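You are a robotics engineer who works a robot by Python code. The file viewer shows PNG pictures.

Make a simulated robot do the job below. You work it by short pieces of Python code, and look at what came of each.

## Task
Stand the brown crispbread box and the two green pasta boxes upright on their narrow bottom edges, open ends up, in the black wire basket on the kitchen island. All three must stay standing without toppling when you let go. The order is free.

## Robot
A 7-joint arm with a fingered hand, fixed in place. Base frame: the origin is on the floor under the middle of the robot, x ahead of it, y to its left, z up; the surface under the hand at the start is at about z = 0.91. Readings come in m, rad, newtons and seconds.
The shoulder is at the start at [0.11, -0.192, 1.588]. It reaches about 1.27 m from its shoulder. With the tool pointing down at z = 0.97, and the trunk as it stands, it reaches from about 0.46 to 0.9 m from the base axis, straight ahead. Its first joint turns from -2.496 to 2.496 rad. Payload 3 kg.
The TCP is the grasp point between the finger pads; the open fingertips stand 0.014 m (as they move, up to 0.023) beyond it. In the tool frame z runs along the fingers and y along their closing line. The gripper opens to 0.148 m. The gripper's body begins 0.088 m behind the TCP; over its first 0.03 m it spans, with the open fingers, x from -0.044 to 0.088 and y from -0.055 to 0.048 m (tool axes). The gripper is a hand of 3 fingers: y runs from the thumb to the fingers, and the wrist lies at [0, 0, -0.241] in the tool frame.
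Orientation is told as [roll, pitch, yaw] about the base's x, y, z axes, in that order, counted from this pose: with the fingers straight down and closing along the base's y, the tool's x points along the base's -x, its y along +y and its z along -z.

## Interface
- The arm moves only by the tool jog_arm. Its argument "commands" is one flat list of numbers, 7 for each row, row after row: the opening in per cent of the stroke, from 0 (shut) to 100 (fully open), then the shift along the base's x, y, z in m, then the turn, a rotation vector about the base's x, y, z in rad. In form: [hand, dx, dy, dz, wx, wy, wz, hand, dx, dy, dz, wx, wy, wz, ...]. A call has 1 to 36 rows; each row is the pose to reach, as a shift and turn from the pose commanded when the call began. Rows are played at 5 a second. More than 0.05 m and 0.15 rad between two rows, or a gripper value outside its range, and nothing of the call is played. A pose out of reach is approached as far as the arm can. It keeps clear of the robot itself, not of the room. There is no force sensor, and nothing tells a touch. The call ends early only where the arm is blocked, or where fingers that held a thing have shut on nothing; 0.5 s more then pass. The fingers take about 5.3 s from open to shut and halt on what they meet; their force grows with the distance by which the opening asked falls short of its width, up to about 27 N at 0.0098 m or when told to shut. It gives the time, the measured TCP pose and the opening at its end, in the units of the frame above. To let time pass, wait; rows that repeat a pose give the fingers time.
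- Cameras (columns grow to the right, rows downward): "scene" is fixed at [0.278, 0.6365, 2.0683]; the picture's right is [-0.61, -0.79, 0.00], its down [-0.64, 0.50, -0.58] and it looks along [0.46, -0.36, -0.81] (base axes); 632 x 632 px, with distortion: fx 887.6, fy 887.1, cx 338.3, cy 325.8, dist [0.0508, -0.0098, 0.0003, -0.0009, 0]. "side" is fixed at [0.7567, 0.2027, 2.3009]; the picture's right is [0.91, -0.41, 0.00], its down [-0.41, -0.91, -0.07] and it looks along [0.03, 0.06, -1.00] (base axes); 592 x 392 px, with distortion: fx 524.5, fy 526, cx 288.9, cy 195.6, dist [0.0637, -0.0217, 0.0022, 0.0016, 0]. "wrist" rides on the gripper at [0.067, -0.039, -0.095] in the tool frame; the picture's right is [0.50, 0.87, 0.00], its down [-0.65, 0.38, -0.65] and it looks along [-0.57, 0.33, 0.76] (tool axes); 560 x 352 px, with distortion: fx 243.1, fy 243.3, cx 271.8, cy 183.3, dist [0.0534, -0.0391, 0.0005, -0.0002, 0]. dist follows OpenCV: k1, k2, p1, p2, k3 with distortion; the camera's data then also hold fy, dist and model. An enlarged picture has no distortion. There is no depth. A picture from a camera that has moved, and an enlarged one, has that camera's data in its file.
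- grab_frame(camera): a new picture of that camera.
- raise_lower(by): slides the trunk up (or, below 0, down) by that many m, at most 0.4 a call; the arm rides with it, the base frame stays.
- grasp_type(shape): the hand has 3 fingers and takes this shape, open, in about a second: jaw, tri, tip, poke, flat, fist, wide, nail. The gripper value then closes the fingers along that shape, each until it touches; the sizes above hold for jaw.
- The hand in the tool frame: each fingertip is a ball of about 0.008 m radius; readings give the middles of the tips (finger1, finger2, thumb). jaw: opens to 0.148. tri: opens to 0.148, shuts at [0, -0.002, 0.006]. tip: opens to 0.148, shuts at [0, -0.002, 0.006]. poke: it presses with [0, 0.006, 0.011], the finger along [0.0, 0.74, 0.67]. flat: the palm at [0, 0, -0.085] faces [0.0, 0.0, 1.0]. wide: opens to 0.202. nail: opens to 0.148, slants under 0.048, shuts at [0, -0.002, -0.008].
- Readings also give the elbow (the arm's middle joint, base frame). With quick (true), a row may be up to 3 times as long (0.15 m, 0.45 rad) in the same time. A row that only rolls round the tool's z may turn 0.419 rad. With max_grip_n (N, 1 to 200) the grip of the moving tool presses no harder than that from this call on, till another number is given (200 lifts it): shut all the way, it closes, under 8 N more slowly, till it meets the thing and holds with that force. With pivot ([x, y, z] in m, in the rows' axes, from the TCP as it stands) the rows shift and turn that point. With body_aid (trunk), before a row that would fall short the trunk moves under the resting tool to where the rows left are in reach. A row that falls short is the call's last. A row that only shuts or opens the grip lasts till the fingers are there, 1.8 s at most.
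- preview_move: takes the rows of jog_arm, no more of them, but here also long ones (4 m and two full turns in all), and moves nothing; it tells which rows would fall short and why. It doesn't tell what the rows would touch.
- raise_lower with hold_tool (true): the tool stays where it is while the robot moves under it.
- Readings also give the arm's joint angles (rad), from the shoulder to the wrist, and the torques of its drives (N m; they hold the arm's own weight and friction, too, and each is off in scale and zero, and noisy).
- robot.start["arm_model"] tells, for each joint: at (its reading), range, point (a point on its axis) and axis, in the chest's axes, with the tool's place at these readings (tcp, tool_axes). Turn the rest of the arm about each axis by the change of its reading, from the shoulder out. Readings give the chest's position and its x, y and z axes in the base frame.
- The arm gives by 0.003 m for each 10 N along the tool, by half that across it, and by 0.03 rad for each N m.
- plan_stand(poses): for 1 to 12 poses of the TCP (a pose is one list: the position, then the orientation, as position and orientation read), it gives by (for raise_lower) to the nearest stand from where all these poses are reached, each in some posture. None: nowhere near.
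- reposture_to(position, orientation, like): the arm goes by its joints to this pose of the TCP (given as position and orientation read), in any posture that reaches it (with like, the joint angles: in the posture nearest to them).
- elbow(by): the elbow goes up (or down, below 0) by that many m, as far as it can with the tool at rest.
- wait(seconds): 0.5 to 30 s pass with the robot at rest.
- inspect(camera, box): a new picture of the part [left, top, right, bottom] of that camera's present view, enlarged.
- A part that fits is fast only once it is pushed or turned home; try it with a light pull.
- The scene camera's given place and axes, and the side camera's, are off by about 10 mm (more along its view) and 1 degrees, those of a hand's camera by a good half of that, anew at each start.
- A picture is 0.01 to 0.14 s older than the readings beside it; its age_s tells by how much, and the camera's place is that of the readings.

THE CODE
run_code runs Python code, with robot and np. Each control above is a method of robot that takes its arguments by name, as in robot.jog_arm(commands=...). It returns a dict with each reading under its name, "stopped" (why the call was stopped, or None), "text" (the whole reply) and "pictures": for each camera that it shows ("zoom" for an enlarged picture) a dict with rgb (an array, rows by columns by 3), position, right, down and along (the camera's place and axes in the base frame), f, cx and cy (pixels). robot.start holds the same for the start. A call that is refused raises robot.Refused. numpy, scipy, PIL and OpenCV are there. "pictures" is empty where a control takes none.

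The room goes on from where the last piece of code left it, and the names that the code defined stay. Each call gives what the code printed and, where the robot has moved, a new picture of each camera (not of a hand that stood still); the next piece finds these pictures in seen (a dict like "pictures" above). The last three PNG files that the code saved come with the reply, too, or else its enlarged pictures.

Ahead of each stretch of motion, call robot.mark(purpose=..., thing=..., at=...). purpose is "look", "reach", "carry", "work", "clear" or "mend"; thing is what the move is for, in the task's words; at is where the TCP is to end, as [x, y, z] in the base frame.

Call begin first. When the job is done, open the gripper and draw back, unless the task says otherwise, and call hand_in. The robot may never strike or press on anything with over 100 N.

Request:
begin()

```text
The code runs in /workdir/runs/start0.
clock: 0.0
position: [0.9019, 0.0854, 1.1862]
orientation: [0.0, 0.001, -0.001]
gripper_width: 0.1479
shape: jaw
fingertips: [[0.0717, 0.0403, 0.0062], [-0.0708, 0.0405, 0.006], [0.0002, -0.0815, 0.0063]]
joint angles: [-0.042, 0.578, -0.201, 0.024, 0.063, -0.604, -1.119]
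joint torques: [-0.91, 28.96, -0.51, 4.04, 0.44, -0.18, -0.19]
elbow: [0.6633, -0.0301, 1.4881]
trunk travel left (down, up): [-0.706, 0.184]
chest position: [0.0046, -0.001, 1.5035]
chest axes: [[1.0, 0.0, -0.0024], [0.0, 1.0, 0.0006], [0.0024, -0.0006, 1.0]]
at 0 s; pictures: scene, wrist, side
```

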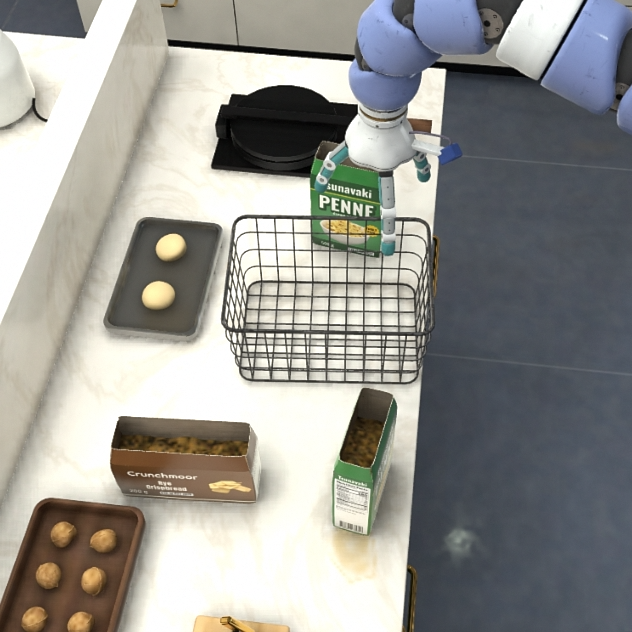

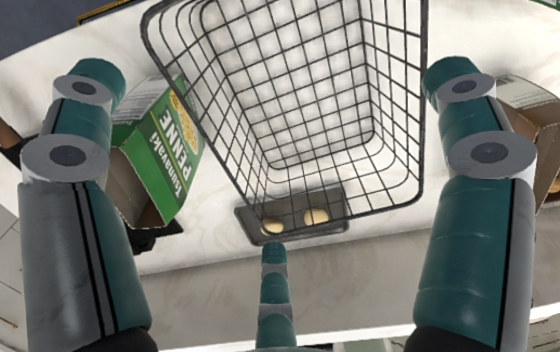

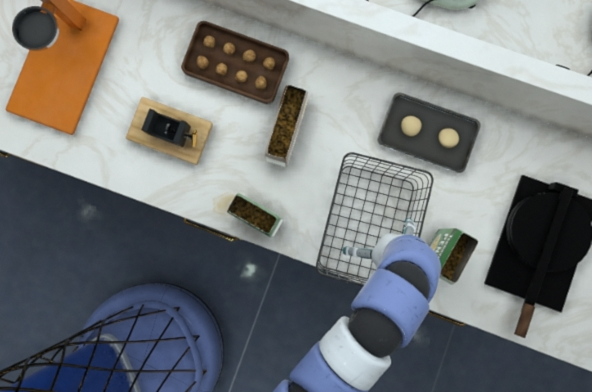

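```python
import numpy as np, cv2, json
from PIL import Image
s=robot.start
print({k:v for k,v in s.items() if k not in('pictures','text')})
for k,p in s['pictures'].items():
    print(k,{a:b for a,b in p.items() if a!='rgb'})
Z={}
Z['sc1']=robot.inspect(camera='scene',box=[90,360,290,560])['pictures']['zoom']
Z['sc2']=robot.inspect(camera='scene',box=[280,360,480,560])['pictures']['zoom']
Z['sc3']=robot.inspect(camera='scene',box=[270,110,430,270])['pictures']['zoom']
for k,p in Z.items():
    print(k,p['rgb'].shape,{a:b for a,b in p.items() if a!='rgb'})
```

```text
{'stopped': None, 'clock': 0.0, 'position': [0.9019, 0.0854, 1.1862], 'orientation': [0.0, 0.001, -0.001], 'gripper_width': 0.1479, 'shape': 'jaw', 'fingertips': [[0.0717, 0.0403, 0.0062], [-0.0708, 0.0405, 0.006], [0.0002, -0.0815, 0.0063]], 'joint angles': [-0.042, 0.578, -0.201, 0.024, 0.063, -0.604, -1.119], 'joint torques': [-0.91, 28.96, -0.51, 4.04, 0.44, -0.18, -0.19], 'elbow': [0.6633, -0.0301, 1.4881], 'trunk travel left (down, up)': [-0.706, 0.184], 'chest position': [0.0046, -0.001, 1.5035], 'chest axes': [[1.0, 0.0, -0.0024], [0.0, 1.0, 0.0006], [0.0024, -0.0006, 1.0]], 'arm_model': {'at': [-0.04119, 0.57683, -0.20036, 0.02391, 0.06353, -0.60406, -1.11823], 'range': [[-2.46091, 2.46091], [-0.41888, 0.64577], [-0.62832, 0.62832], [-0.29671, 0.64577], [-2.86234, 2.86234], [-0.68068, 0.68068], [-3.00197, 3.00197]], 'point': [[0.1061, -0.1911, 0.0855], [0.2226, -0.1864, -0.0982], [0.3773, -0.1641, -0.0727], [0.6589, -0.0284, -0.0143], [0.7283, 0.0054, 0.005], [0.8953, 0.0864, -0.0719], [0.8955, 0.0864, -0.1319]], 'axis': [[0.0024, -0.0006, -1.0], [0.1238, -2.9974, 0.0021], [0.3229, 0.0119, -1.9737], [1.69, -3.6165, 0.2547], [0.8724, 0.4247, 0.242], [1.3118, -2.698, 0.0063], [0.0036, -0.0006, -1.0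]], 'slides': [False, False, False, False, False, False, False], 'tcp': [0.8961, 0.0862, -0.3126], 'tool_axes': [[-1.0, -0.0001, -0.0036], [-0.0001, 1.0, -0.0006], [0.0036, -0.0006, -1.0]]}}
scene {'position': array([0.278 , 0.6365, 2.0683]), 'right': array([-0.6126, -0.7904,  0.    ]), 'down': array([-0.6437,  0.4989, -0.5803]), 'along': array([ 0.4587, -0.3555, -0.8144]), 'f': 887.6, 'cx': 338.3, 'cy': 325.8, 'fy': 887.1, 'dist': array([ 0.0508, -0.0098,  0.0003, -0.0009,  0.    ]), 'model': 'radial', 'age_s': 0.082}
wrist {'position': array([0.8349, 0.0448, 1.2806]), 'right': array([-0.5001,  0.866 ,  0.0012]), 'down': array([0.6564, 0.3782, 0.6527]), 'along': array([ 0.5648,  0.3272, -0.7576]), 'f': 243.1, 'cx': 271.8, 'cy': 183.3, 'fy': 243.3, 'dist': array([ 0.0534, -0.0391,  0.0005, -0.0002,  0.    ]), 'model': 'radial', 'age_s': 0.105}
side {'position': array([0.7567, 0.2027, 2.3009]), 'right': array([ 0.91  , -0.4147,  0.    ]), 'down': array([-0.4137, -0.9078, -0.0688]), 'along': array([ 0.0285,  0.0626, -0.9976]), 'f': 524.5, 'cx': 288.9, 'cy': 195.6, 'fy': 526.0, 'dist': array([ 0.0637, -0.0217,  0.0022,  0.0016,  0.    ]), 'model': 'radial', 'age_s': 0.078}
sc1 (632, 632, 3) {'position': array([0.278 , 0.6365, 2.0683]), 'right': array([-0.6126, -0.7904,  0.    ]), 'down': array([-0.6437,  0.4989, -0.5803]), 'along': array([ 0.4587, -0.3555, -0.8144]), 'f': 2813.5, 'cx': 783.7, 'cy': -107.9, 'age_s': 0.082}
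sc2 (632, 632, 3) {'position': array([0.278 , 0.6365, 2.0683]), 'right': array([-0.6126, -0.7904,  0.    ]), 'down': array([-0.6437,  0.4989, -0.5803]), 'along': array([ 0.4587, -0.3555, -0.8144]), 'f': 2806.3, 'cx': 184.2, 'cy': -107.3, 'age_s': 0.082}
sc3 (632, 632, 3) {'position': array([0.278 , 0.6365, 2.0683]), 'right': array([-0.6126, -0.7904,  0.    ]), 'down': array([-0.6437,  0.4989, -0.5803]), 'along': array([ 0.4587, -0.3555, -0.8144]), 'f': 3509.4, 'cx': 269.6, 'cy': 852.0, 'age_s': 0.082}
at 0 s; pictures: 002_zoom.png, 003_zoom.png, 004_zoom.png
```

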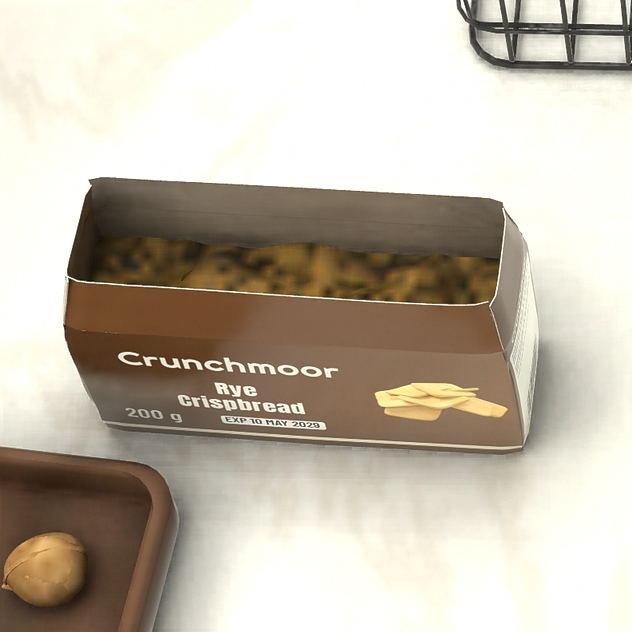

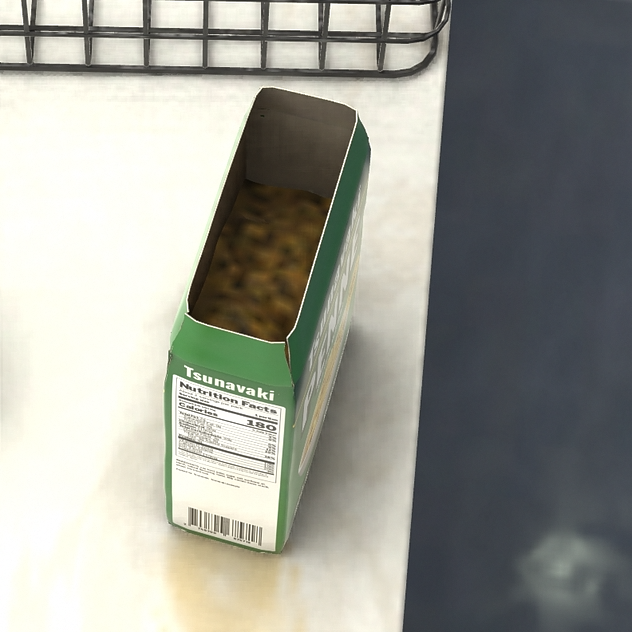

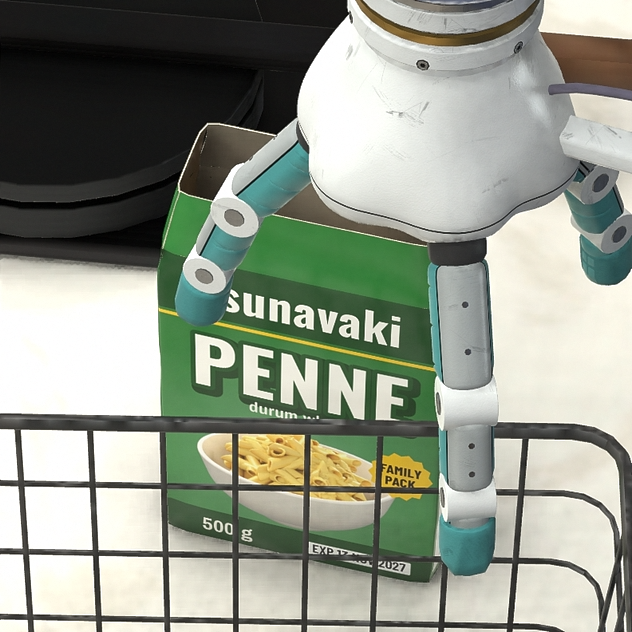

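```python
Z['sd1']=robot.inspect(camera='side',box=[220,75,365,171])['pictures']['zoom']
Z['sd2']=robot.inspect(camera='side',box=[200,175,310,248])['pictures']['zoom']
Z['sd3']=robot.inspect(camera='side',box=[395,215,505,288])['pictures']['zoom']
for k,p in Z.items():
    print(k,p['rgb'].shape,{a:b for a,b in p.items() if a in('f','cx','cy')})
```

```text
sc1 (632, 632, 3) {'f': 2813.5, 'cx': 783.7, 'cy': -107.9}
sc2 (632, 632, 3) {'f': 2806.3, 'cx': 184.2, 'cy': -107.3}
sc3 (632, 632, 3) {'f': 3509.4, 'cx': 269.6, 'cy': 852.0}
sd1 (393, 592, 3) {'f': 2145.0, 'cx': 281.4, 'cy': 491.7}
sd2 (393, 592, 3) {'f': 2824.6, 'cx': 478.4, 'cy': 111.1}
sd3 (393, 592, 3) {'f': 2836.5, 'cx': -566.6, 'cy': -102.7}
at 0 s; pictures: 005_zoom.png, 006_zoom.png, 007_zoom.png
```

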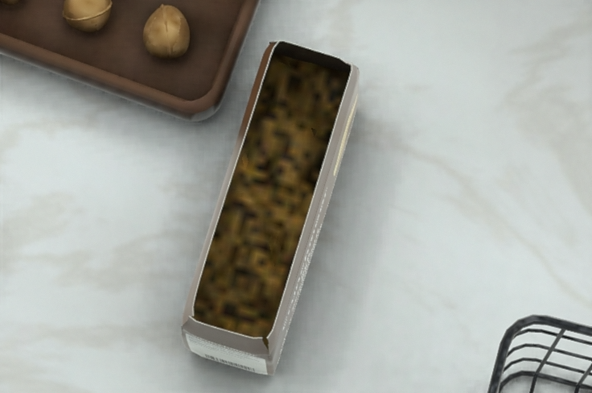

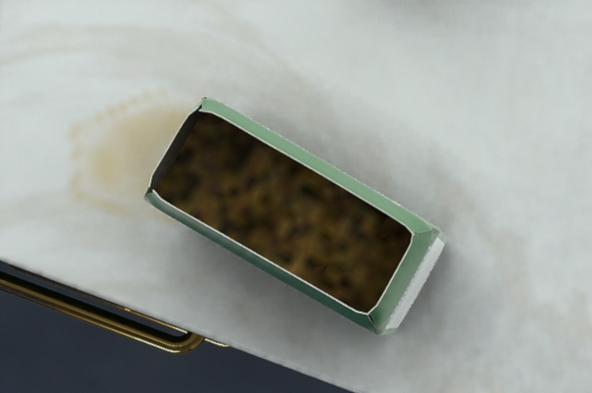

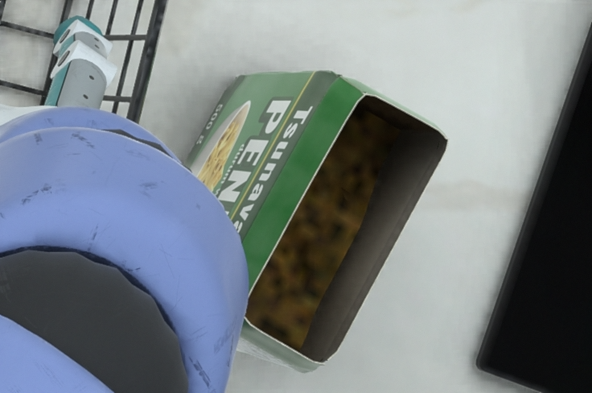

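```python
Z['sdb']=robot.inspect(camera='side',box=[265,140,500,296])['pictures']['zoom']
Z['scb']=robot.inspect(camera='scene',box=[210,180,450,420])['pictures']['zoom']
Z['wr']=robot.inspect(camera='wrist',box=[60,40,340,250])['pictures']['zoom']
for k,p in Z.items():
    print(k,p['rgb'].shape,{a:b for a,b in p.items() if a in('f','cx','cy')})
```

```text
sc1 (632, 632, 3) {'f': 2813.5, 'cx': 783.7, 'cy': -107.9}
sc2 (632, 632, 3) {'f': 2806.3, 'cx': 184.2, 'cy': -107.3}
sc3 (632, 632, 3) {'f': 3509.4, 'cx': 269.6, 'cy': 852.0}
sd1 (393, 592, 3) {'f': 2145.0, 'cx': 281.4, 'cy': 491.7}
sd2 (393, 592, 3) {'f': 2824.6, 'cx': 478.4, 'cy': 111.1}
sd3 (393, 592, 3) {'f': 2836.5, 'cx': -566.6, 'cy': -102.7}
sdb (393, 592, 3) {'f': 1326.8, 'cx': 62.3, 'cy': 140.1}
scb (632, 632, 3) {'f': 2338.8, 'cx': 337.6, 'cy': 383.7}
wr (350, 560, 3) {'f': 409.5, 'cx': 399.0, 'cy': 238.5}
at 0 s; pictures: 008_zoom.png, 009_zoom.png, 010_zoom.png
```

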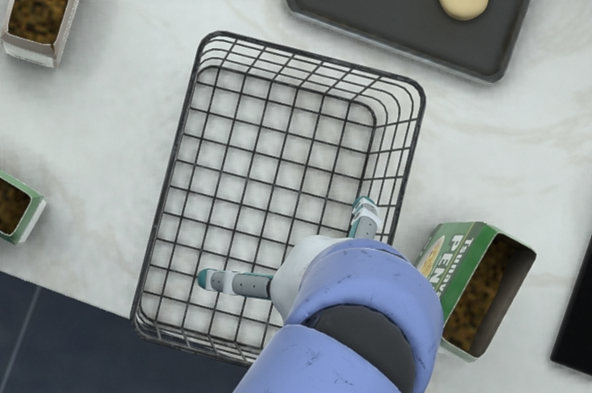

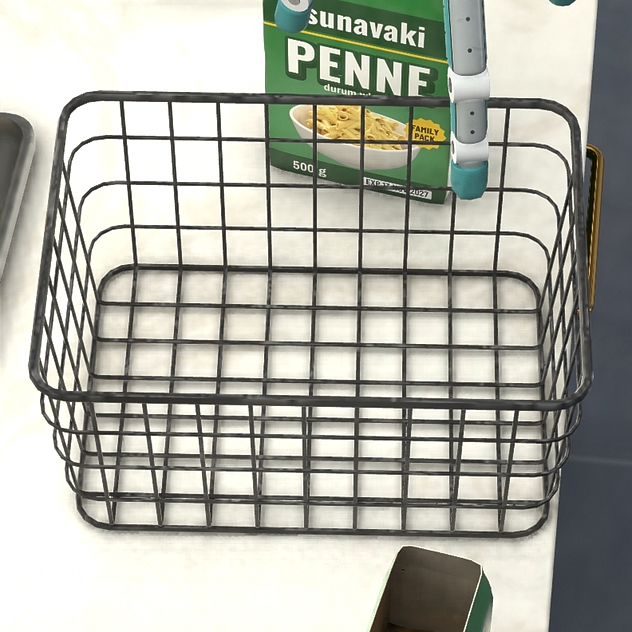

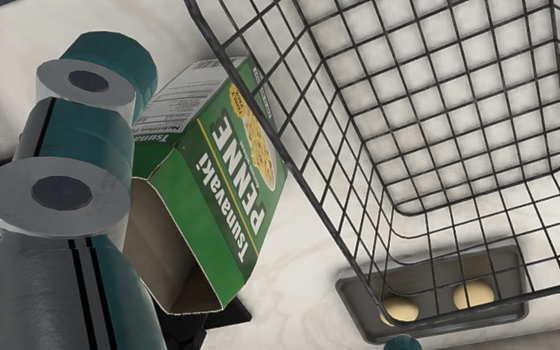

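```python
from scipy.spatial.transform import Rotation as Rot
from scipy.optimize import least_squares
for k in ('scene','side','wrist'): Z[k]=s['pictures'][k]
def ray(p,u,v):
    fy=p.get('fy',p['f'])
    if p.get('dist') is not None:
        K=np.array([[p['f'],0,p['cx']],[0,fy,p['cy']],[0,0,1]])
        x,y=cv2.undistortPoints(np.array([[[u,v]]],float),K,np.array(p['dist']))[0,0]
    else: x,y=(u-p['cx'])/p['f'],(v-p['cy'])/fy
    d=x*np.array(p['right'])+y*np.array(p['down'])+np.array(p['along'])
    return np.array(p['position']),d/np.linalg.norm(d)
def proj(p,X):
    X=np.atleast_2d(X)-p['position']
    c=np.stack([X@p['right'],X@p['down'],X@p['along']],1)
    fy=p.get('fy',p['f'])
    K=np.array([[p['f'],0,p['cx']],[0,fy,p['cy']],[0,0,1]])
    d=p.get('dist'); d=np.zeros(5) if d is None else np.array(d)
    return cv2.projectPoints(c,np.zeros(3),np.zeros(3),K,d)[0][:,0]
def onz(p,u,v,z):
    o,d=ray(p,u,v); return o+d*(z-o[2])/d[2]
def tri(obs):
    A=np.zeros((3,3));b=np.zeros(3);rs=[ray(*o) for o in obs]
    for o,d in rs:
        M=np.eye(3)-np.outer(d,d);A+=M;b+=M@o
    X=np.linalg.solve(A,b)
    return X,[round(float(np.linalg.norm(np.cross(X-o,d))),4) for o,d in rs]
R0=np.diag([-1.,1,-1])
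def Rtool(ori): return Rot.from_euler('xyz',ori).as_matrix()@R0
np.set_printoptions(precision=4,suppress=True)
tips=np.array(s['position'])+np.array(s['fingertips'])@Rtool(s['orientation']).T
print(tips)
for k in ('sc3','scb','sdb','sd3','wrist'): print(k,proj(Z[k],tips))
print('brown top')
for a,b in [((67,277),(272,42)),((93,180),(355,66)),((502,201),(268,339)),((491,304),(191,318))]:
    print(tri([(Z['sc1'],*a),(Z['sd1'],*b)]))
print('brown bottom',onz(Z['sc1'],104,428,.91),onz(Z['sc1'],522,454,.91),onz(Z['sd1'],270,376,.91))
print('green1 top')
for a,b in [((187,314),(200,109)),((286,342),(150,188)),((357,111),(369,316)),((262,88),(413,234))]:
    print(tri([(Z['sc2'],*a),(Z['sd2'],*b)]))
print('g1 shoulder')
for a,b in [((168,353),(204,97)),((294,388),(144,197))]:
    print(tri([(Z['sc2'],*a),(Z['sd2'],*b)]))
print('g1 bottom',onz(Z['sc2'],168,523,.91),onz(Z['sc2'],279,554,.91))
print('g2')
print(tri([(Z['sc3'],178,189),(Z['sd3'],364,95),(Z['wr'],224,308)]))
print(tri([(Z['sc3'],208,123),(Z['sd3'],447,139),(Z['wr'],170,315)]))
print(tri([(Z['sc3'],165,525),(Z['sd3'],239,75),(Z['wr'],289,172)]))
```

```text
[[0.8302 0.1258 1.1801]
 [0.9727 0.1258 1.1801]
 [0.9016 0.0039 1.1799]]
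sc3 [[467.6995 564.6523]
 [206.6135 316.8791]
 [605.0086 279.2032]]
scb [[469.6212 192.2004]
 [295.6234  27.0747]
 [561.1292   1.966 ]]
sdb [[179.8452 278.7104]
 [333.0938 208.2743]
 [318.4721 376.3493]]
sd3 [[-315.3059  193.6283]
 [  12.3166   43.0465]
 [ -18.9423  402.3657]]
wrist [[450.6649  89.1885]
 [273.3112 258.5629]
 [102.262   91.2774]]
brown top
(array([0.9019, 0.5358, 1.0111]), [0.0012, 0.0012])
(array([0.9429, 0.503 , 1.0011]), [0.0019, 0.0019])
(array([0.8233, 0.3702, 1.0059]), [0.0024, 0.0024])
(array([0.7861, 0.4015, 1.0048]), [0.0024, 0.0024])
brown bottom [0.8842 0.5494 0.91  ] [0.76   0.4095 0.91  ] [0.821  0.3619 0.91  ]
green1 top
(array([0.6794, 0.3283, 1.0729]), [0.0035, 0.0035])
(array([0.6456, 0.3058, 1.0744]), [0.0035, 0.0035])
(array([0.7095, 0.216 , 1.0735]), [0.0032, 0.0032])
(array([0.7416, 0.2404, 1.0746]), [0.0032, 0.0032])
g1 shoulder
(array([0.6817, 0.3357, 1.0441]), [0.0031, 0.0031])
(array([0.639 , 0.3058, 1.0445]), [0.0035, 0.0035])
g1 bottom [0.6675 0.3436 0.91  ] [0.6267 0.3142 0.91  ]
g2
(array([1.1137, 0.0417, 1.0826]), [0.0055, 0.0072, 0.0105])
(array([1.1384, 0.009 , 1.083 ]), [0.0062, 0.006, 0.0089])
(array([1.1186, 0.0499, 0.8795]), [0.005, 0.0101, 0.0126])
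at 0 s; pictures: none, as the robot has not moved
```

```python
Z['wrb']=robot.inspect(camera='wrist',box=[130,0,450,240])['pictures']['zoom']
Z['sdb1']=robot.inspect(camera='side',box=[315,145,445,231])['pictures']['zoom']
Z['sdb2']=robot.inspect(camera='side',box=[300,205,430,291])['pictures']['zoom']
def show(p,name,pts=None,lines=None,sc=2,crop=None):
    im=cv2.resize(np.array(p['rgb']).astype(np.uint8),None,fx=sc,fy=sc,interpolation=cv2.INTER_CUBIC)
    f=lambda q:(int(round((q[0]+.5)*sc-.5)),int(round((q[1]+.5)*sc-.5)))
    if lines is not None:
        for L in lines:
            for a,b in zip(L[:-1],L[1:]): cv2.line(im,f(a),f(b),(255,0,0),1,cv2.LINE_AA)
    if pts is not None:
        for i,q in enumerate(pts):
            cv2.circle(im,f(q),4,(255,0,255),1,cv2.LINE_AA)
    if crop is not None: im=im[int(crop[1]*sc):int(crop[3]*sc),int(crop[0]*sc):int(crop[2]*sc)]
    Image.fromarray(im).save(name)
show(Z['wrb'],'a.png');show(Z['sdb1'],'b.png');show(Z['sdb2'],'c.png')
print(Z['wrb']['rgb'].shape)
```

```text
(350, 560, 3)
at 0 s; pictures: a.png, b.png, c.png
```

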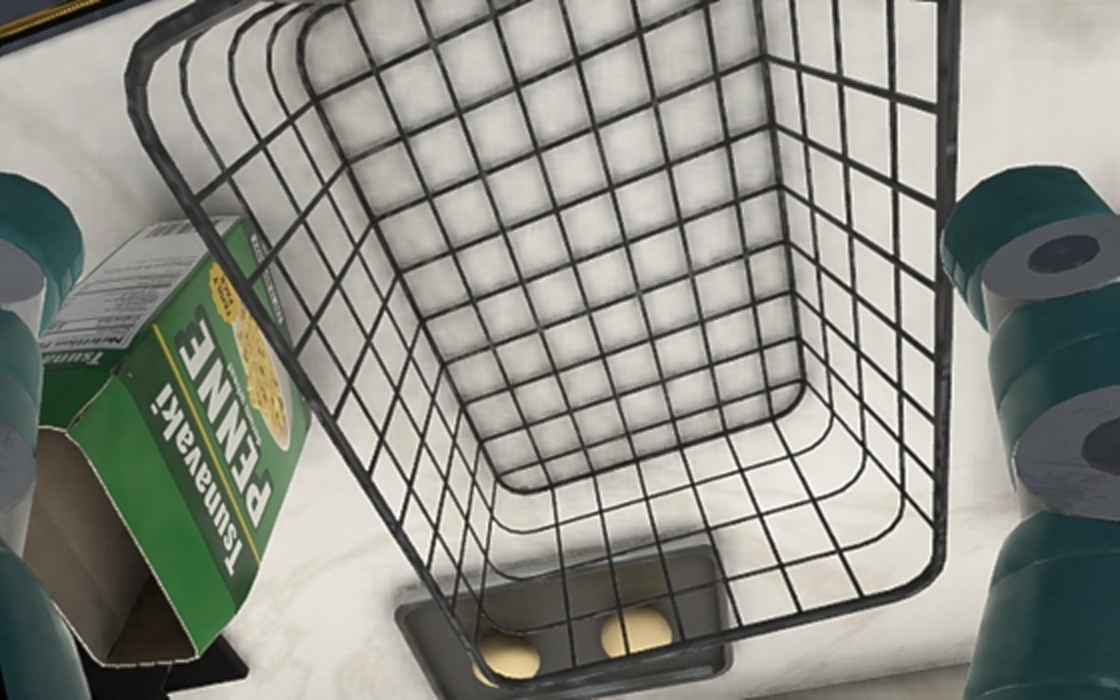

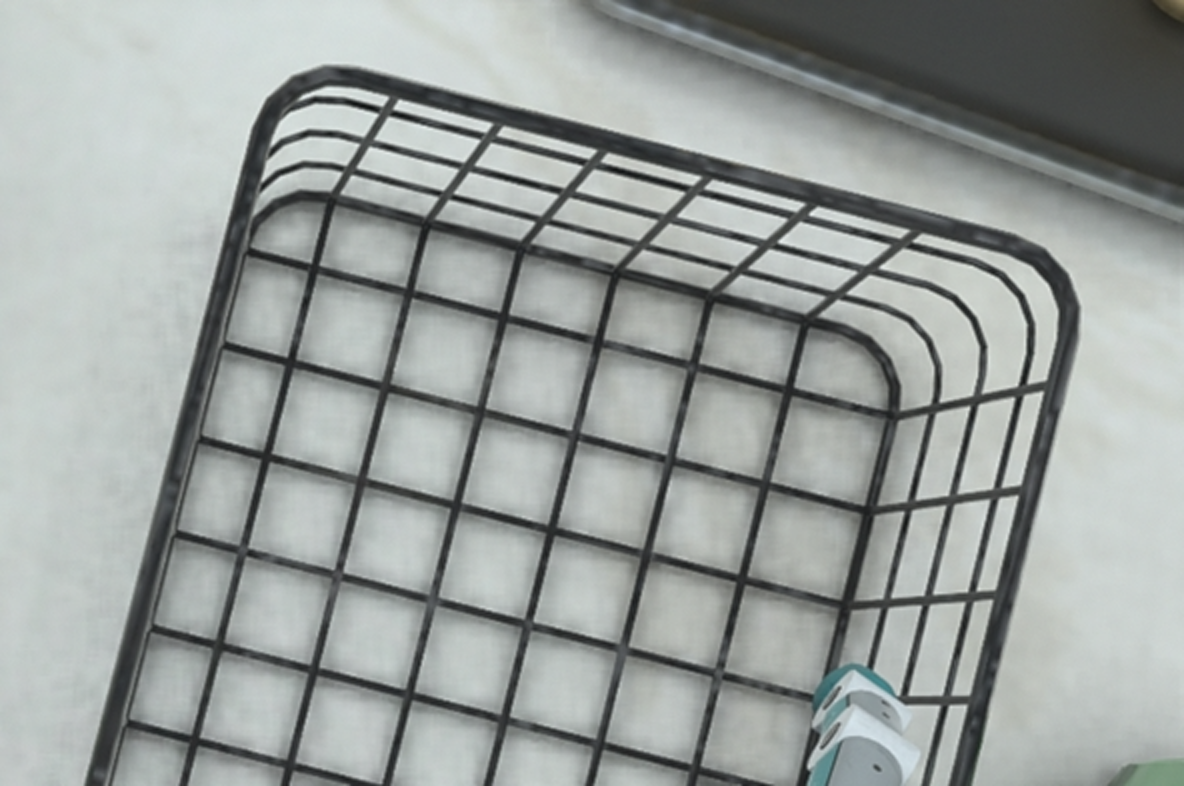

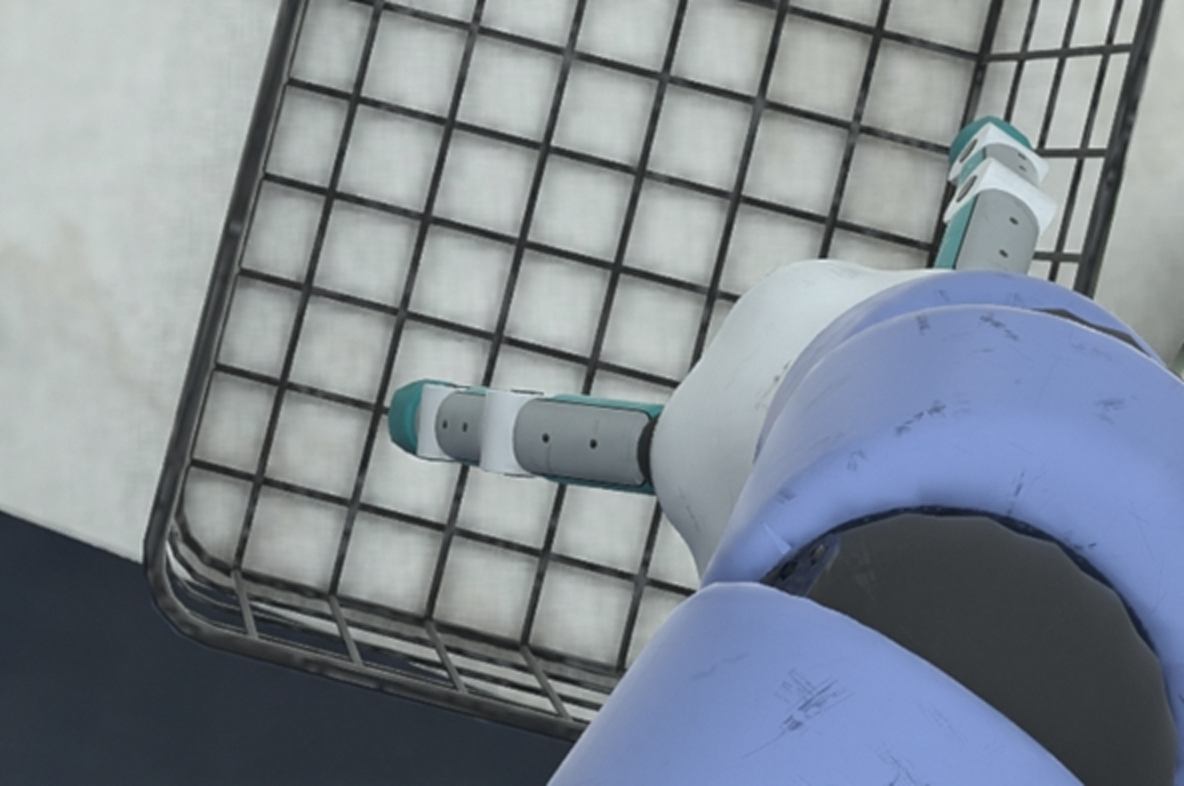

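```python
camof=lambda k:'scene' if k.startswith('sc') else 'side' if k.startswith(('sd','si')) else 'wrist'
def corr(p,e):
    q=dict(p); B=np.stack([p['right'],p['down'],p['along']],1)
    q['position']=np.array(p['position'])+B@e[:3]
    B2=B@Rot.from_rotvec(e[3:]).as_matrix()
    q['right'],q['down'],q['along']=B2.T
    return q
h=lambda u,v:((u+.5)/2-.5,(v+.5)/2-.5)
OB=[]
for k,L in {'sdb1':[(1,1,316,270),(1,6,792,390),(1,7,894,416),(0,1,332,197),(0,6,806,318),(5,1,220,647),(4,6,719,676),(3,7,846,606),(4,3,433,601)],
 'sdb2':[(10,1,237,570),(9,1,258,481),(7,1,307,288),(5,1,355,98),(9,4,546,555),(10,4,526,646),(9,5,640,579)],
 'wrb':[(9,7,316,100),(7,7,374,221),(5,7,422,320),(3,7,463,404),(1,7,497,474),(0,6,553,487),(0,1,777,418),(1,0,803,380),(3,0,793,290),(5,0,781,185),(7,0,765,57)]}.items():
    for i,j,u,v in L: OB.append((k,('f',i,j),h(u,v)))
for k,L in {'sdb1':[(0,1,400,88),(0,6,925,225),(1,7,1055,384),(3,7,1005,594)],'sdb2':[(10,1,255,645),(10,4,570,725)],'wrb':[(0,6,575,675),(0,1,865,605),(9,7,190,205),(7,0,945,108)]}.items():
    for i,j,u,v in L: OB.append((k,('r',i,j),h(u,v)))
for i,j,u,v in [(1,7,137,268),(9,7,494,274),(5,7,316,271),(1,0,113,529),(9,0,502,535),(5,0,307,532)]: OB.append(('scb',('f',i,j),(u,v)))
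for i,j,u,v in [(1,7,121,96),(9,7,507,102),(5,7,315,99),(1,0,90,397),(9,0,517,403),(5,0,306,400)]: OB.append(('scb',('r',i,j),(u,v)))
# fingertips
OB+=[('sc3',('t',0),(467,552)),('sc3',('t',1),(201,302)),('sc3',('t',2),(605,263)),('sdb2',('t',0),h(422,417)),('sdb2',('t',1),h(988,153))]
# boxes: (name, sx along long, sy across, level 0 bottom / 1 shoulder)
OB+=[('sc1',('b',0,1,1,0),(104,428)),('sc1',('b',0,-1,1,0),(523,454)),('sc1',('b',0,1,1,1),(63,328)),('sc1',('b',0,-1,1,1),(506,352)),('sc1',('b',0,-1,-1,1),(525,235)),
 ('sd1',('b',0,-1,-1,0),(271,376)),('sd1',('b',0,-1,1,1),(181,327)),('sd1',('b',0,-1,-1,1),(269,356)),('sd1',('b',0,1,-1,1),(359,67)),('sd1',('b',0,1,1,1),(270,41)),
 ('sc2',('b',1,-1,1,0),(167,524)),('sc2',('b',1,-1,-1,0),(280,555)),('sc2',('b',1,-1,1,1),(167,353)),('sc2',('b',1,-1,-1,1),(295,388)),('sc2',('b',1,1,-1,1),(371,143)),
 ('sd2',('b',1,-1,1,1),(204,96)),('sd2',('b',1,-1,-1,1),(143,198)),('sd2',('b',1,1,-1,1),(381,335)),('sd2',('b',1,1,1,1),(440,231)),
 ('sc3',('b',2,1,1,0),(165,525)),('sc3',('b',2,-1,1,0),(432,583)),('sc3',('b',2,1,1,1),(159,251)),
 ('sd3',('b',2,1,1,0),(238,75)),('sd3',('b',2,1,1,1),(335,72)),
 ('wr',('b',2,1,1,0),(289,172)),('wr',('b',2,-1,1,0),(250,56)),('wr',('b',2,1,1,1),(247,283)),('wr',('b',2,-1,1,1),(175,148))]
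FP=[[('sc1',(67,277)),('sd1',(274,43))],[('sc1',(491,304)),('sd1',(191,317))],[('sc2',(187,314)),('sd2',(200,109))],[('sc2',(286,342)),('sd2',(150,188))],[('sc2',(357,111)),('sd2',(369,316))],
[('sc3',(178,189)),('sd3',(364,95)),('wr',(224,308))],[('sc3',(208,123)),('sd3',(447,139)),('wr',(170,315))]]
for n,L in enumerate(FP):
    for k,uv in L: OB.append((k,('p',n),uv))
def U(a): return np.array([np.cos(a),np.sin(a),0]),np.array([-np.sin(a),np.cos(a),0])
def unpack(x):
    return dict(e={'scene':x[:6],'side':x[6:12],'wrist':x[12:18]},z=x[18],bk=x[19:29],bx=x[29:47].reshape(3,6),fp=x[47:].reshape(-1,3))
def P3(m,t):
    if t[0] in 'fr':
        cx,cy,a,L,W,L2,W2,H,sl,sw=m['bk'];u,v=U(a);i,j=t[1:]
        si,sj=(5-i)/10,(3.5-j)/7
        if t[0]=='f': return np.array([cx,cy,m['z']+.003])+u*si*L+v*sj*W
        return np.array([cx,cy,m['z']+H])+u*si*(L2 if i in(0,10) else sl)+v*sj*(W2 if j in(0,7) else sw)
    if t[0]=='t': return tips[t[1]]
    if t[0]=='k': return np.array(t[1])
    if t[0]=='p': return m['fp'][t[1]]
    cx,cy,a,L,W,H=m['bx'][t[1]];u,v=U(a)
    return np.array([cx,cy,m['z']+H*t[4]])+u*t[2]*L/2+v*t[3]*W/2
def res(x,rep=False):
    m=unpack(x);r=[]
    C={k:corr(Z[k],m['e'][camof(k)]) for k in set(o[0] for o in OB)}
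    for k,t,uv in OB:
        d=proj(C[k],P3(m,t))[0]-uv
        sg={'f':1,'r':1.5,'t':2.5,'b':2.5,'p':2,'k':2.5}[t[0]]
        if rep and np.linalg.norm(d)>2.5: print(k,t,d)
        r+=list(d/sg)
    for c,f in(('scene',1),('side',1),('wrist',.55)):
        r+=list(m['e'][c]/(f*np.array([.007,.007,.012,.012,.012,.012])))
    r.append((m['z']-.91)/.006)
    return np.array(r)
x0=np.r_[np.zeros(18),.91,[.88,.15,.9,.3,.2,.33,.23,.14,.3,.2],[.85,.46,.85,.19,.06,.09],[.69,.28,-.95,.12,.05,.15],[1.08,-.01,.75,.12,.05,.15],np.concatenate([tri([(Z[k],*uv) for k,uv in L])[0] for L in FP])]
sol=least_squares(res,x0,loss='soft_l1',x_scale=.01);M=unpack(sol.x);res(sol.x,True)
print(M);sd=np.sqrt(np.diag(np.linalg.inv(sol.jac.T@sol.jac)));print(unpack(sd))
```

```text
sdb1 ('f', 1, 6) [-2.046   1.5366]
sdb1 ('f', 1, 7) [-5.7765  0.7123]
sdb1 ('f', 0, 1) [ 4.3303 -9.2362]
sdb1 ('f', 0, 6) [ 2.5968 -9.2825]
sdb1 ('f', 3, 7) [-5.0461 -0.2269]
sdb2 ('f', 10, 4) [-2.1356  1.7805]
wrb ('f', 0, 6) [-0.853   3.1822]
wrb ('f', 0, 1) [-5.9877  4.6104]
wrb ('f', 1, 0) [ 1.8145 -2.9158]
sdb1 ('r', 0, 6) [ 6.0461 -1.8985]
sdb1 ('r', 1, 7) [-4.2274 -0.6699]
sdb1 ('r', 3, 7) [-5.2039  0.1839]
sdb2 ('r', 10, 1) [ 1.6758 -3.197 ]
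sdb2 ('r', 10, 4) [ 6.4384 -0.4212]
wrb ('r', 0, 6) [-3.1492 -0.0201]
wrb ('r', 0, 1) [-3.8773 -0.5556]
scb ('f', 9, 0) [-1.0177  2.8139]
scb ('r', 9, 7) [ 2.9741 -0.0927]
scb ('r', 9, 0) [2.9797 2.0477]
sc3 ('t', 0) [-1.9763 -3.0237]
sdb2 ('t', 0) [-2.5375  0.8025]
sdb2 ('t', 1) [-1.2967  3.9081]
sc1 ('b', 0, 1, 1, 0) [ 0.1446 -3.846 ]
sc1 ('b', 0, -1, 1, 0) [-0.3415 -3.9117]
sc1 ('b', 0, -1, 1, 1) [1.2882 2.9486]
sd1 ('b', 0, -1, 1, 1) [-3.2058  1.2619]
sc2 ('b', 1, -1, 1, 0) [-0.2557 -5.3096]
sc2 ('b', 1, -1, -1, 0) [ 1.5888 -4.0824]
sc2 ('b', 1, 1, -1, 1) [-0.1378 -6.6895]
sd3 ('b', 2, 1, 1, 0) [-3.7298 -0.9383]
wr ('b', 2, -1, 1, 1) [-0.1795 -4.0415]
sc3 ('p', 6) [-2.1111 -1.4781]
{'e': {'scene': array([-0.0027,  0.0197,  0.0177,  0.0137,  0.0042, -0.0029]), 'side': array([-0.0047, -0.002 ,  0.0201, -0.0041, -0.0135, -0.0033]), 'wrist': array([ 0.0019,  0.0075, -0.0089,  0.0036,  0.0032,  0.0059])}, 'z': np.float64(0.9171259421462863), 'bk': array([0.9238, 0.1515, 0.892 , 0.2752, 0.1924, 0.2877, 0.2128, 0.1463,
       0.2771, 0.1957]), 'bx': array([[ 0.838 ,  0.4548,  0.847 ,  0.183 ,  0.0567,  0.0898],
       [ 0.6799,  0.2786, -0.9477,  0.1174,  0.0509,  0.1525],
       [ 1.0495,  0.0146,  0.6346,  0.1168,  0.0294,  0.1604]]), 'fp': array([[0.8774, 0.5322, 1.0388],
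       [0.7659, 0.4036, 1.0346],
       [0.6645, 0.3331, 1.0965],
       [0.6321, 0.3113, 1.0979],
       [0.6941, 0.2248, 1.0968],
       [1.0863, 0.0519, 1.106 ],
       [1.1087, 0.0213, 1.1072]])}
{'e': {'scene': array([0.0041, 0.0057, 0.0084, 0.0047, 0.0031, 0.0038]), 'side': array([0.0058, 0.0031, 0.008 , 0.0025, 0.0051, 0.0045]), 'wrist': array([0.0022, 0.0021, 0.0024, 0.0044, 0.0048, 0.0046])}, 'z': np.float64(0.0037664989726641294), 'bk': array([0.0016, 0.0013, 0.0045, 0.0021, 0.0015, 0.0025, 0.0018, 0.0017,
       0.0024, 0.0033]), 'bx': array([[    0.0023,     0.0027,     0.0077,     0.0016,     0.0014,
            0.0028],
       [    0.0021,     0.0019,     0.0081,     0.0014,     0.0008,
            0.0038],
       [28871.9385, 39220.1969,     0.0133,     0.0018, 97402.5178,
            0.002 ]]), 'fp': array([[0.0026, 0.0033, 0.0037],
       [0.0023, 0.0025, 0.0037],
       [0.0023, 0.0022, 0.0032],
       [0.0024, 0.0021, 0.0032],
       [0.002 , 0.0017, 0.003 ],
       [0.0022, 0.0016, 0.003 ],
       [0.0025, 0.0019, 0.0033]])}
at 0 s; pictures: none, as the robot has not moved
```

```python
def unpack(x):
    return dict(e={'scene':x[:6],'side':x[6:12],'wrist':x[12:18]},z=x[18],bk=x[19:31],bx=x[31:49].reshape(3,6),fp=x[49:].reshape(-1,3))
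def P3(m,t):
    if t[0] in 'fr':
        cx,cy,a,L,W,L2,W2,H,sl,sw,fl,fw=m['bk'];u,v=U(a);i,j=t[1:]
        si,sj=(5-i)/10,(3.5-j)/7
        if t[0]=='f': return np.array([cx,cy,m['z']+.003])+u*si*(L if i in(0,10) else fl)+v*sj*(W if j in(0,7) else fw)
        return np.array([cx,cy,m['z']+H])+u*si*(L2 if i in(0,10) else sl)+v*sj*(W2 if j in(0,7) else sw)
    if t[0]=='t': return tips[t[1]]
    if t[0]=='k': return np.array(t[1])
    if t[0]=='p': return m['fp'][t[1]]
    cx,cy,a,L,W,H=m['bx'][t[1]];u,v=U(a)
    return np.array([cx,cy,m['z']+H*t[4]])+u*t[2]*L/2+v*t[3]*W/2
def res2(x):
    m=unpack(x);return np.r_[res(x),(m['bx'][1,3:]-m['bx'][2,3:])/.001]
x0=np.r_[sol.x[:29],.285,.2,sol.x[29:]]
sol=least_squares(res2,x0,loss='soft_l1',f_scale=2,x_scale=.01);M=unpack(sol.x);res(sol.x,True)
print(M);sd=np.sqrt(np.diag(np.linalg.inv(sol.jac.T@sol.jac)));print(unpack(sd))
def cam(p,k): return corr(p,M['e'][k])
def boxlines(c,a,L,W,H,z,top=.028,ins=.004):
    u,v=U(a);out=[]
    c=np.array([c[0],c[1],z]);S=[(1,1),(1,-1),(-1,-1),(-1,1),(1,1)]
    for hh,i in((0,0),(H,0),(H+top,ins)):
        out.append(np.array([c+u*p*(L/2-i)+v*q*(W/2-i)+[0,0,hh] for p,q in S]))
    for i in range(4): out.append(np.array([out[0][i],out[1][i],out[2][i]]))
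    return out
def basketlines():
    cx,cy,a,L,W,L2,W2,H=M['bk'][:8];u,v=U(a);S=[(1,1),(1,-1),(-1,-1),(-1,1),(1,1)]
    c=np.array([cx,cy,M['z']])
    return [np.array([c+u*p*l/2+v*q*w/2+[0,0,hh] for p,q in S]) for l,w,hh in((L,W,.003),(L2,W2,H))]
LL=basketlines()
for b in M['bx']: LL+=boxlines(b[:2],*b[2:],M['z'])
for k in('scene','side','wrist'):
    show(Z[k],k+'_o.png',lines=[proj(cam(Z[k],k),l) for l in (LL if k!='wrist' else LL[:9]+LL[16:])])
```

```text
sdb1 ('f', 1, 7) [-6.9867  0.2389]
sdb1 ('f', 0, 1) [ 1.6975 -2.079 ]
sdb1 ('f', 0, 6) [ 2.281  -1.4626]
sdb1 ('f', 3, 7) [-6.348  -0.3185]
sdb2 ('f', 10, 1) [ 0.6484 -4.2685]
sdb2 ('f', 10, 4) [ 0.0474 -4.3582]
wrb ('f', 0, 6) [-2.1901  1.3226]
wrb ('f', 0, 1) [-5.425   1.8927]
wrb ('f', 1, 0) [ 1.5529 -2.3   ]
sdb1 ('r', 0, 6) [ 6.0043 -1.4589]
sdb1 ('r', 1, 7) [-4.9342 -0.3864]
sdb1 ('r', 3, 7) [-5.8715  0.3507]
sdb2 ('r', 10, 1) [ 2.5102 -2.9797]
sdb2 ('r', 10, 4) [ 6.8187 -0.2772]
wrb ('r', 0, 6) [-2.6658  1.0481]
wrb ('r', 0, 1) [-3.0783  0.4468]
scb ('r', 9, 7) [3.0212 0.0688]
scb ('r', 9, 0) [2.5729 2.691 ]
sc3 ('t', 0) [-2.2187 -1.8476]
sdb2 ('t', 1) [-1.4711  3.8563]
sc1 ('b', 0, 1, 1, 0) [ 1.1805 -2.7319]
sc1 ('b', 0, -1, 1, 0) [ 0.0198 -2.9712]
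sc1 ('b', 0, -1, 1, 1) [1.089 2.916]
sd1 ('b', 0, -1, 1, 1) [-2.7062  1.3447]
sc2 ('b', 1, -1, 1, 0) [-0.2017 -3.5492]
sc2 ('b', 1, -1, -1, 0) [ 1.1595 -2.3315]
sc2 ('b', 1, 1, -1, 1) [-0.0639 -8.5864]
sd2 ('b', 1, 1, -1, 1) [-2.7535 -0.4255]
sc3 ('b', 2, 1, 1, 0) [ 0.3304 -3.0955]
sd3 ('b', 2, 1, 1, 0) [-3.102  -0.3547]
wr ('b', 2, -1, 1, 1) [ 0.7649 -4.6816]
sc3 ('p', 6) [-2.1553 -1.3063]
{'e': {'scene': array([-0.0025,  0.0107,  0.0146,  0.0061,  0.004 , -0.0027]), 'side': array([-0.0051, -0.0004,  0.0174, -0.0025, -0.0136, -0.003 ]), 'wrist': array([ 0.0017,  0.0057, -0.0067,  0.0031,  0.0023,  0.0072])}, 'z': np.float64(0.9140500204212749), 'bk': array([0.9242, 0.1514, 0.8915, 0.2684, 0.1913, 0.2886, 0.2125, 0.1476,
       0.2779, 0.1959, 0.2775, 0.1951]), 'bx': array([[ 0.8381,  0.4559,  0.8474,  0.1838,  0.0565,  0.0926],
       [ 0.6792,  0.2792, -0.9479,  0.1174,  0.051 ,  0.1585],
       [ 1.0566,  0.0054,  0.6283,  0.1174,  0.051 ,  0.1594]]), 'fp': array([[0.8775, 0.5332, 1.0393],
       [0.7656, 0.4044, 1.0352],
       [0.6641, 0.3335, 1.0982],
       [0.6316, 0.3117, 1.0996],
       [0.6936, 0.2251, 1.098 ],
       [1.0874, 0.0513, 1.103 ],
       [1.1099, 0.0206, 1.1041]])}
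{'e': {'scene': array([0.0036, 0.0037, 0.0062, 0.0031, 0.0027, 0.0033]), 'side': array([0.004 , 0.0026, 0.0059, 0.0021, 0.0035, 0.0039]), 'wrist': array([0.0018, 0.0016, 0.0018, 0.0035, 0.004 , 0.0038])}, 'z': np.float64(0.0026970280802557254), 'bk': array([0.0012, 0.001 , 0.004 , 0.0018, 0.0012, 0.0018, 0.0014, 0.0012,
       0.0018, 0.0023, 0.0016, 0.0012]), 'bx': array([[0.0018, 0.002 , 0.0063, 0.0013, 0.0011, 0.002 ],
       [0.0016, 0.0015, 0.0074, 0.001 , 0.0008, 0.0018],
       [0.0018, 0.0015, 0.011 , 0.0011, 0.0013, 0.0016]]), 'fp': array([[0.0023, 0.0024, 0.0033],
       [0.0019, 0.0019, 0.0032],
       [0.0018, 0.0017, 0.0027],
       [0.0018, 0.0017, 0.0027],
       [0.0015, 0.0014, 0.0026],
       [0.0018, 0.0013, 0.0024],
       [0.002 , 0.0015, 0.0025]])}
at 0 s; pictures: scene_o.png, side_o.png, wrist_o.png
```

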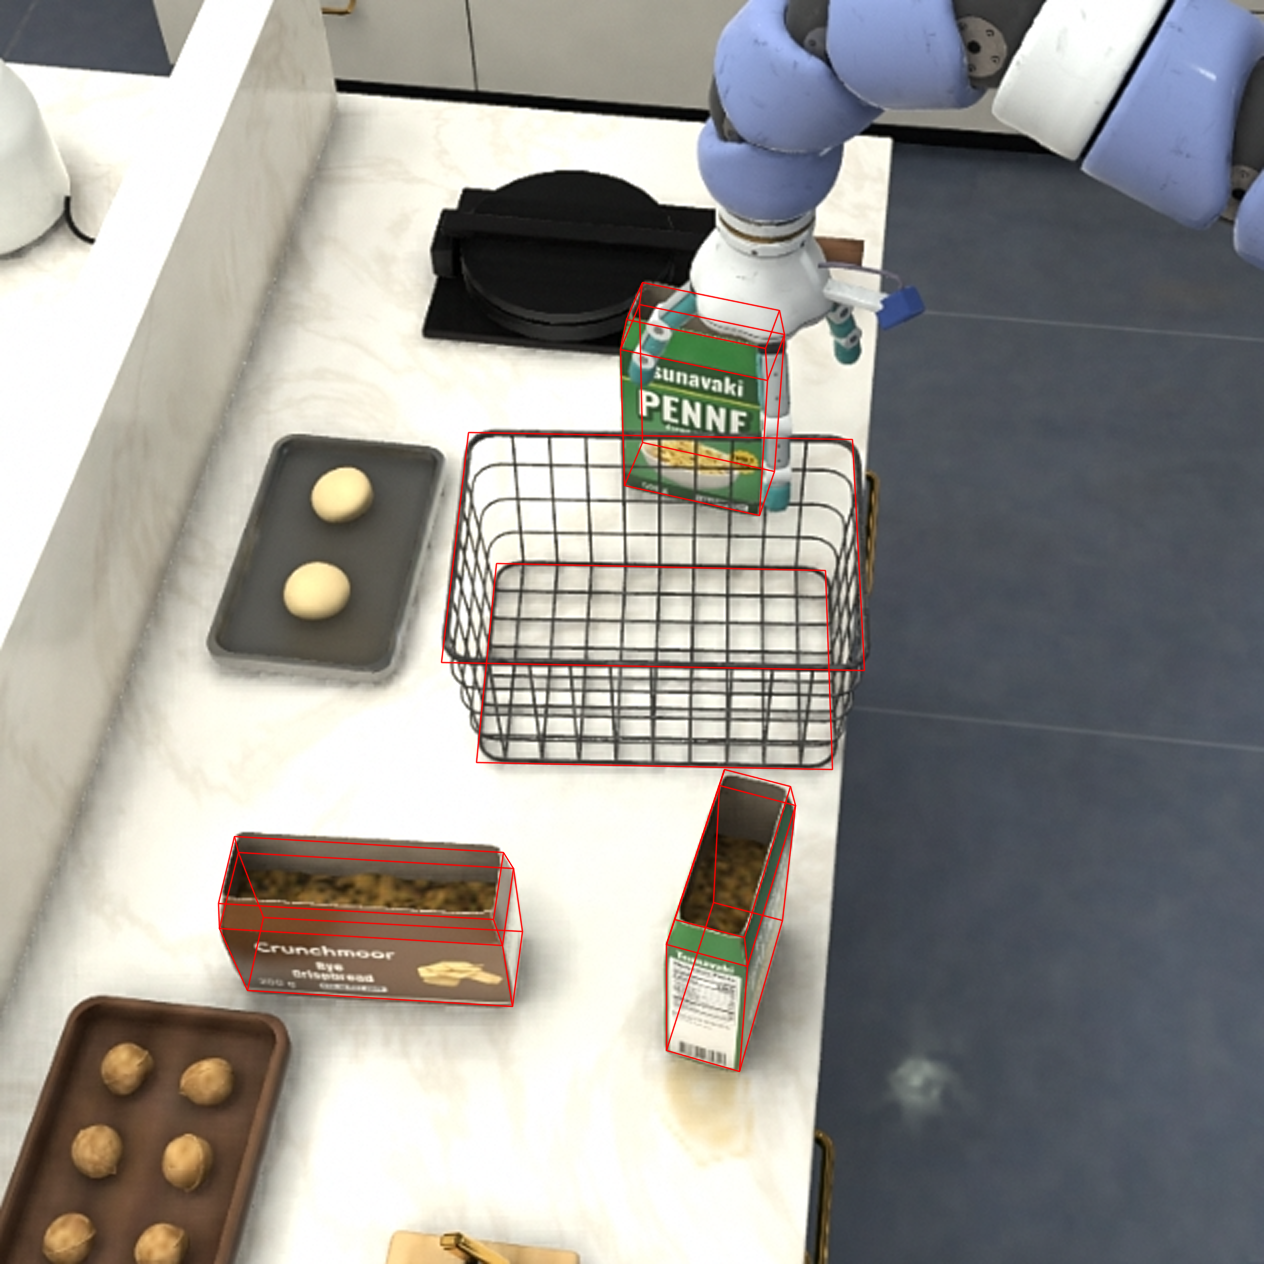

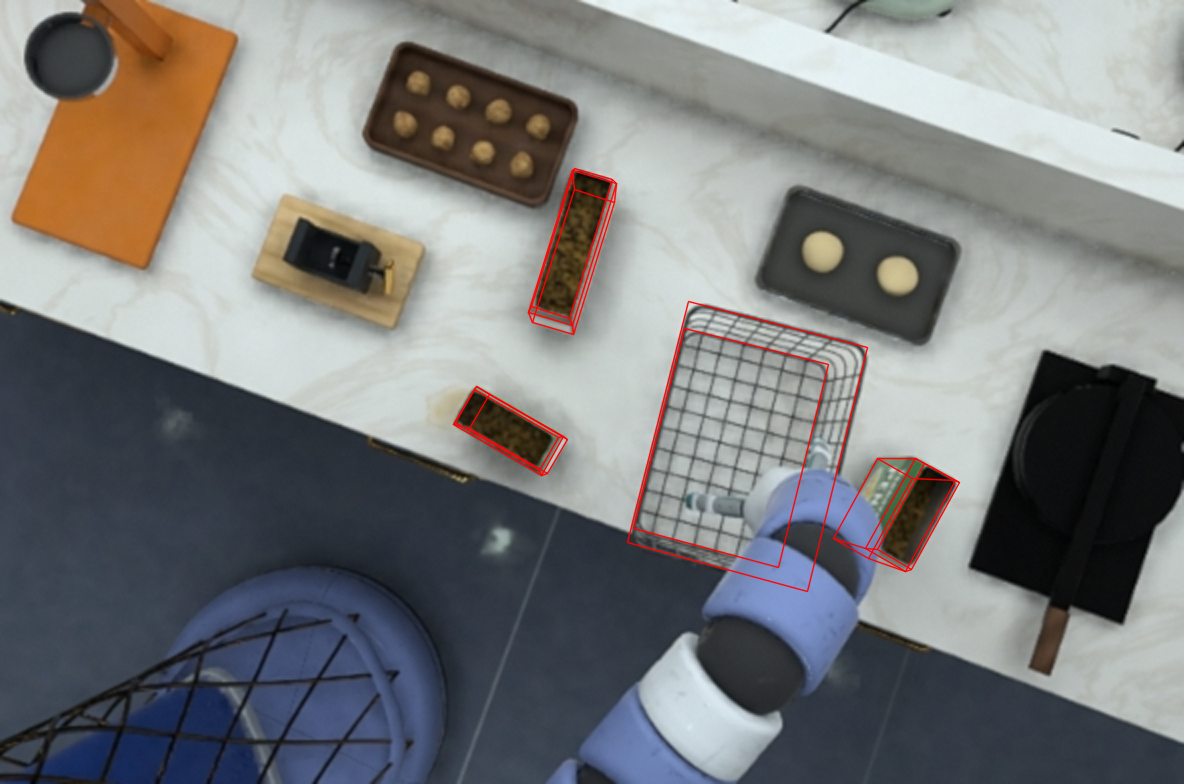

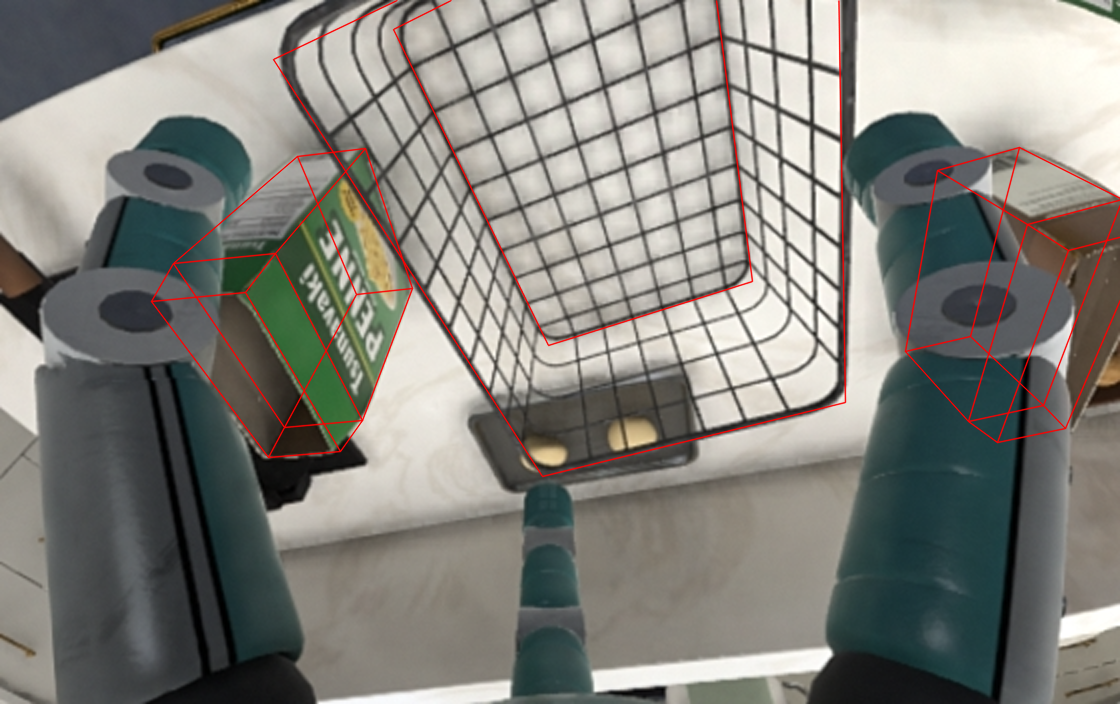

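```python
Z0=M['z'];BC=np.r_[M['bk'][:2],0];BA=M['bk'][2];bu,bv=U(BA)
def tcp_for(c,psi,W,z):
    r=(W+.016)/1.5; y=U(psi)[1]
    p=np.array([c[0],c[1],z])+y*r/4
    return p
slots={'brown':BC+bv*.040,'g2':BC+bu*.0635-bv*.037,'g1':BC-bu*.0635-bv*.037}
bx=dict(zip(('brown','g1','g2'),M['bx']))
zb=Z0+.078; zg=Z0+.142
poses=[]
for n,psi,psi2,z in(('brown',.847,BA,zb),('g2',.628,BA,zg),('g1',-.948+np.pi,BA,zg)):
    a=tcp_for(bx[n][:2],psi,bx[n][4],z);b=tcp_for(slots[n],psi2,bx[n][4],z+.005)
    up=.19 if n!='g1' else .22
    P=[[*a,0,0,psi],[*(a+[0,0,up]),0,0,psi],[*(b+[0,0,up]),0,0,psi2],[*b,0,0,psi2]]
    P=[[float(x) for x in p] for p in P]
    print(n,np.array(P)); print(robot.plan_stand(poses=P)['text'])
    poses+=P
print(robot.plan_stand(poses=poses)['text'])
a=tcp_for(bx['brown'][:2],.847,.0565,zb);d=a-np.array(s['position'])
print(robot.preview_move(commands=[80,d[0],d[1],-.08,0,0,.847,80,*d,0,0,.847])['text'])
z1=robot.inspect(camera='scene',box=[235,265,315,345])
z2=robot.inspect(camera='scene',box=[300,100,470,270])
```

```text
brown [[0.8291 0.4639 0.9921 0.     0.     0.847 ]
 [0.8291 0.4639 1.1821 0.     0.     0.847 ]
 [0.8837 0.1841 1.1871 0.     0.     0.8915]
 [0.8837 0.1841 0.9971 0.     0.     0.8915]]
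by: None
g2 [[1.05   0.0144 1.0561 0.     0.     0.628 ]
 [1.05   0.0144 1.2461 0.     0.     0.628 ]
 [0.9842 0.1846 1.2511 0.     0.     0.8915]
 [0.9842 0.1846 1.0611 0.     0.     0.8915]]
by: None
g1 [[0.6701 0.2727 1.0561 0.     0.     2.1936]
 [0.6701 0.2727 1.2761 0.     0.     2.1936]
 [0.9044 0.0858 1.2811 0.     0.     0.8915]
 [0.9044 0.0858 1.0611 0.     0.     0.8915]]
by: None
by: None
would fall short: row 1, 2 (row 1: the arm can't take that pose from this posture; short by 0.321 m and 0.681 rad; no clear posture reaches the last pose from here; with body_aid the robot looks for a place from which the rows are in reach)
fingertips at the last pose, as now bent (base frame): [[0.75, 0.438, 0.987], [0.844, 0.544, 0.987], [0.889, 0.41, 0.987]]
at 0 s; pictures: scene, wrist, side, 019_zoom.png, 020_zoom.png
```

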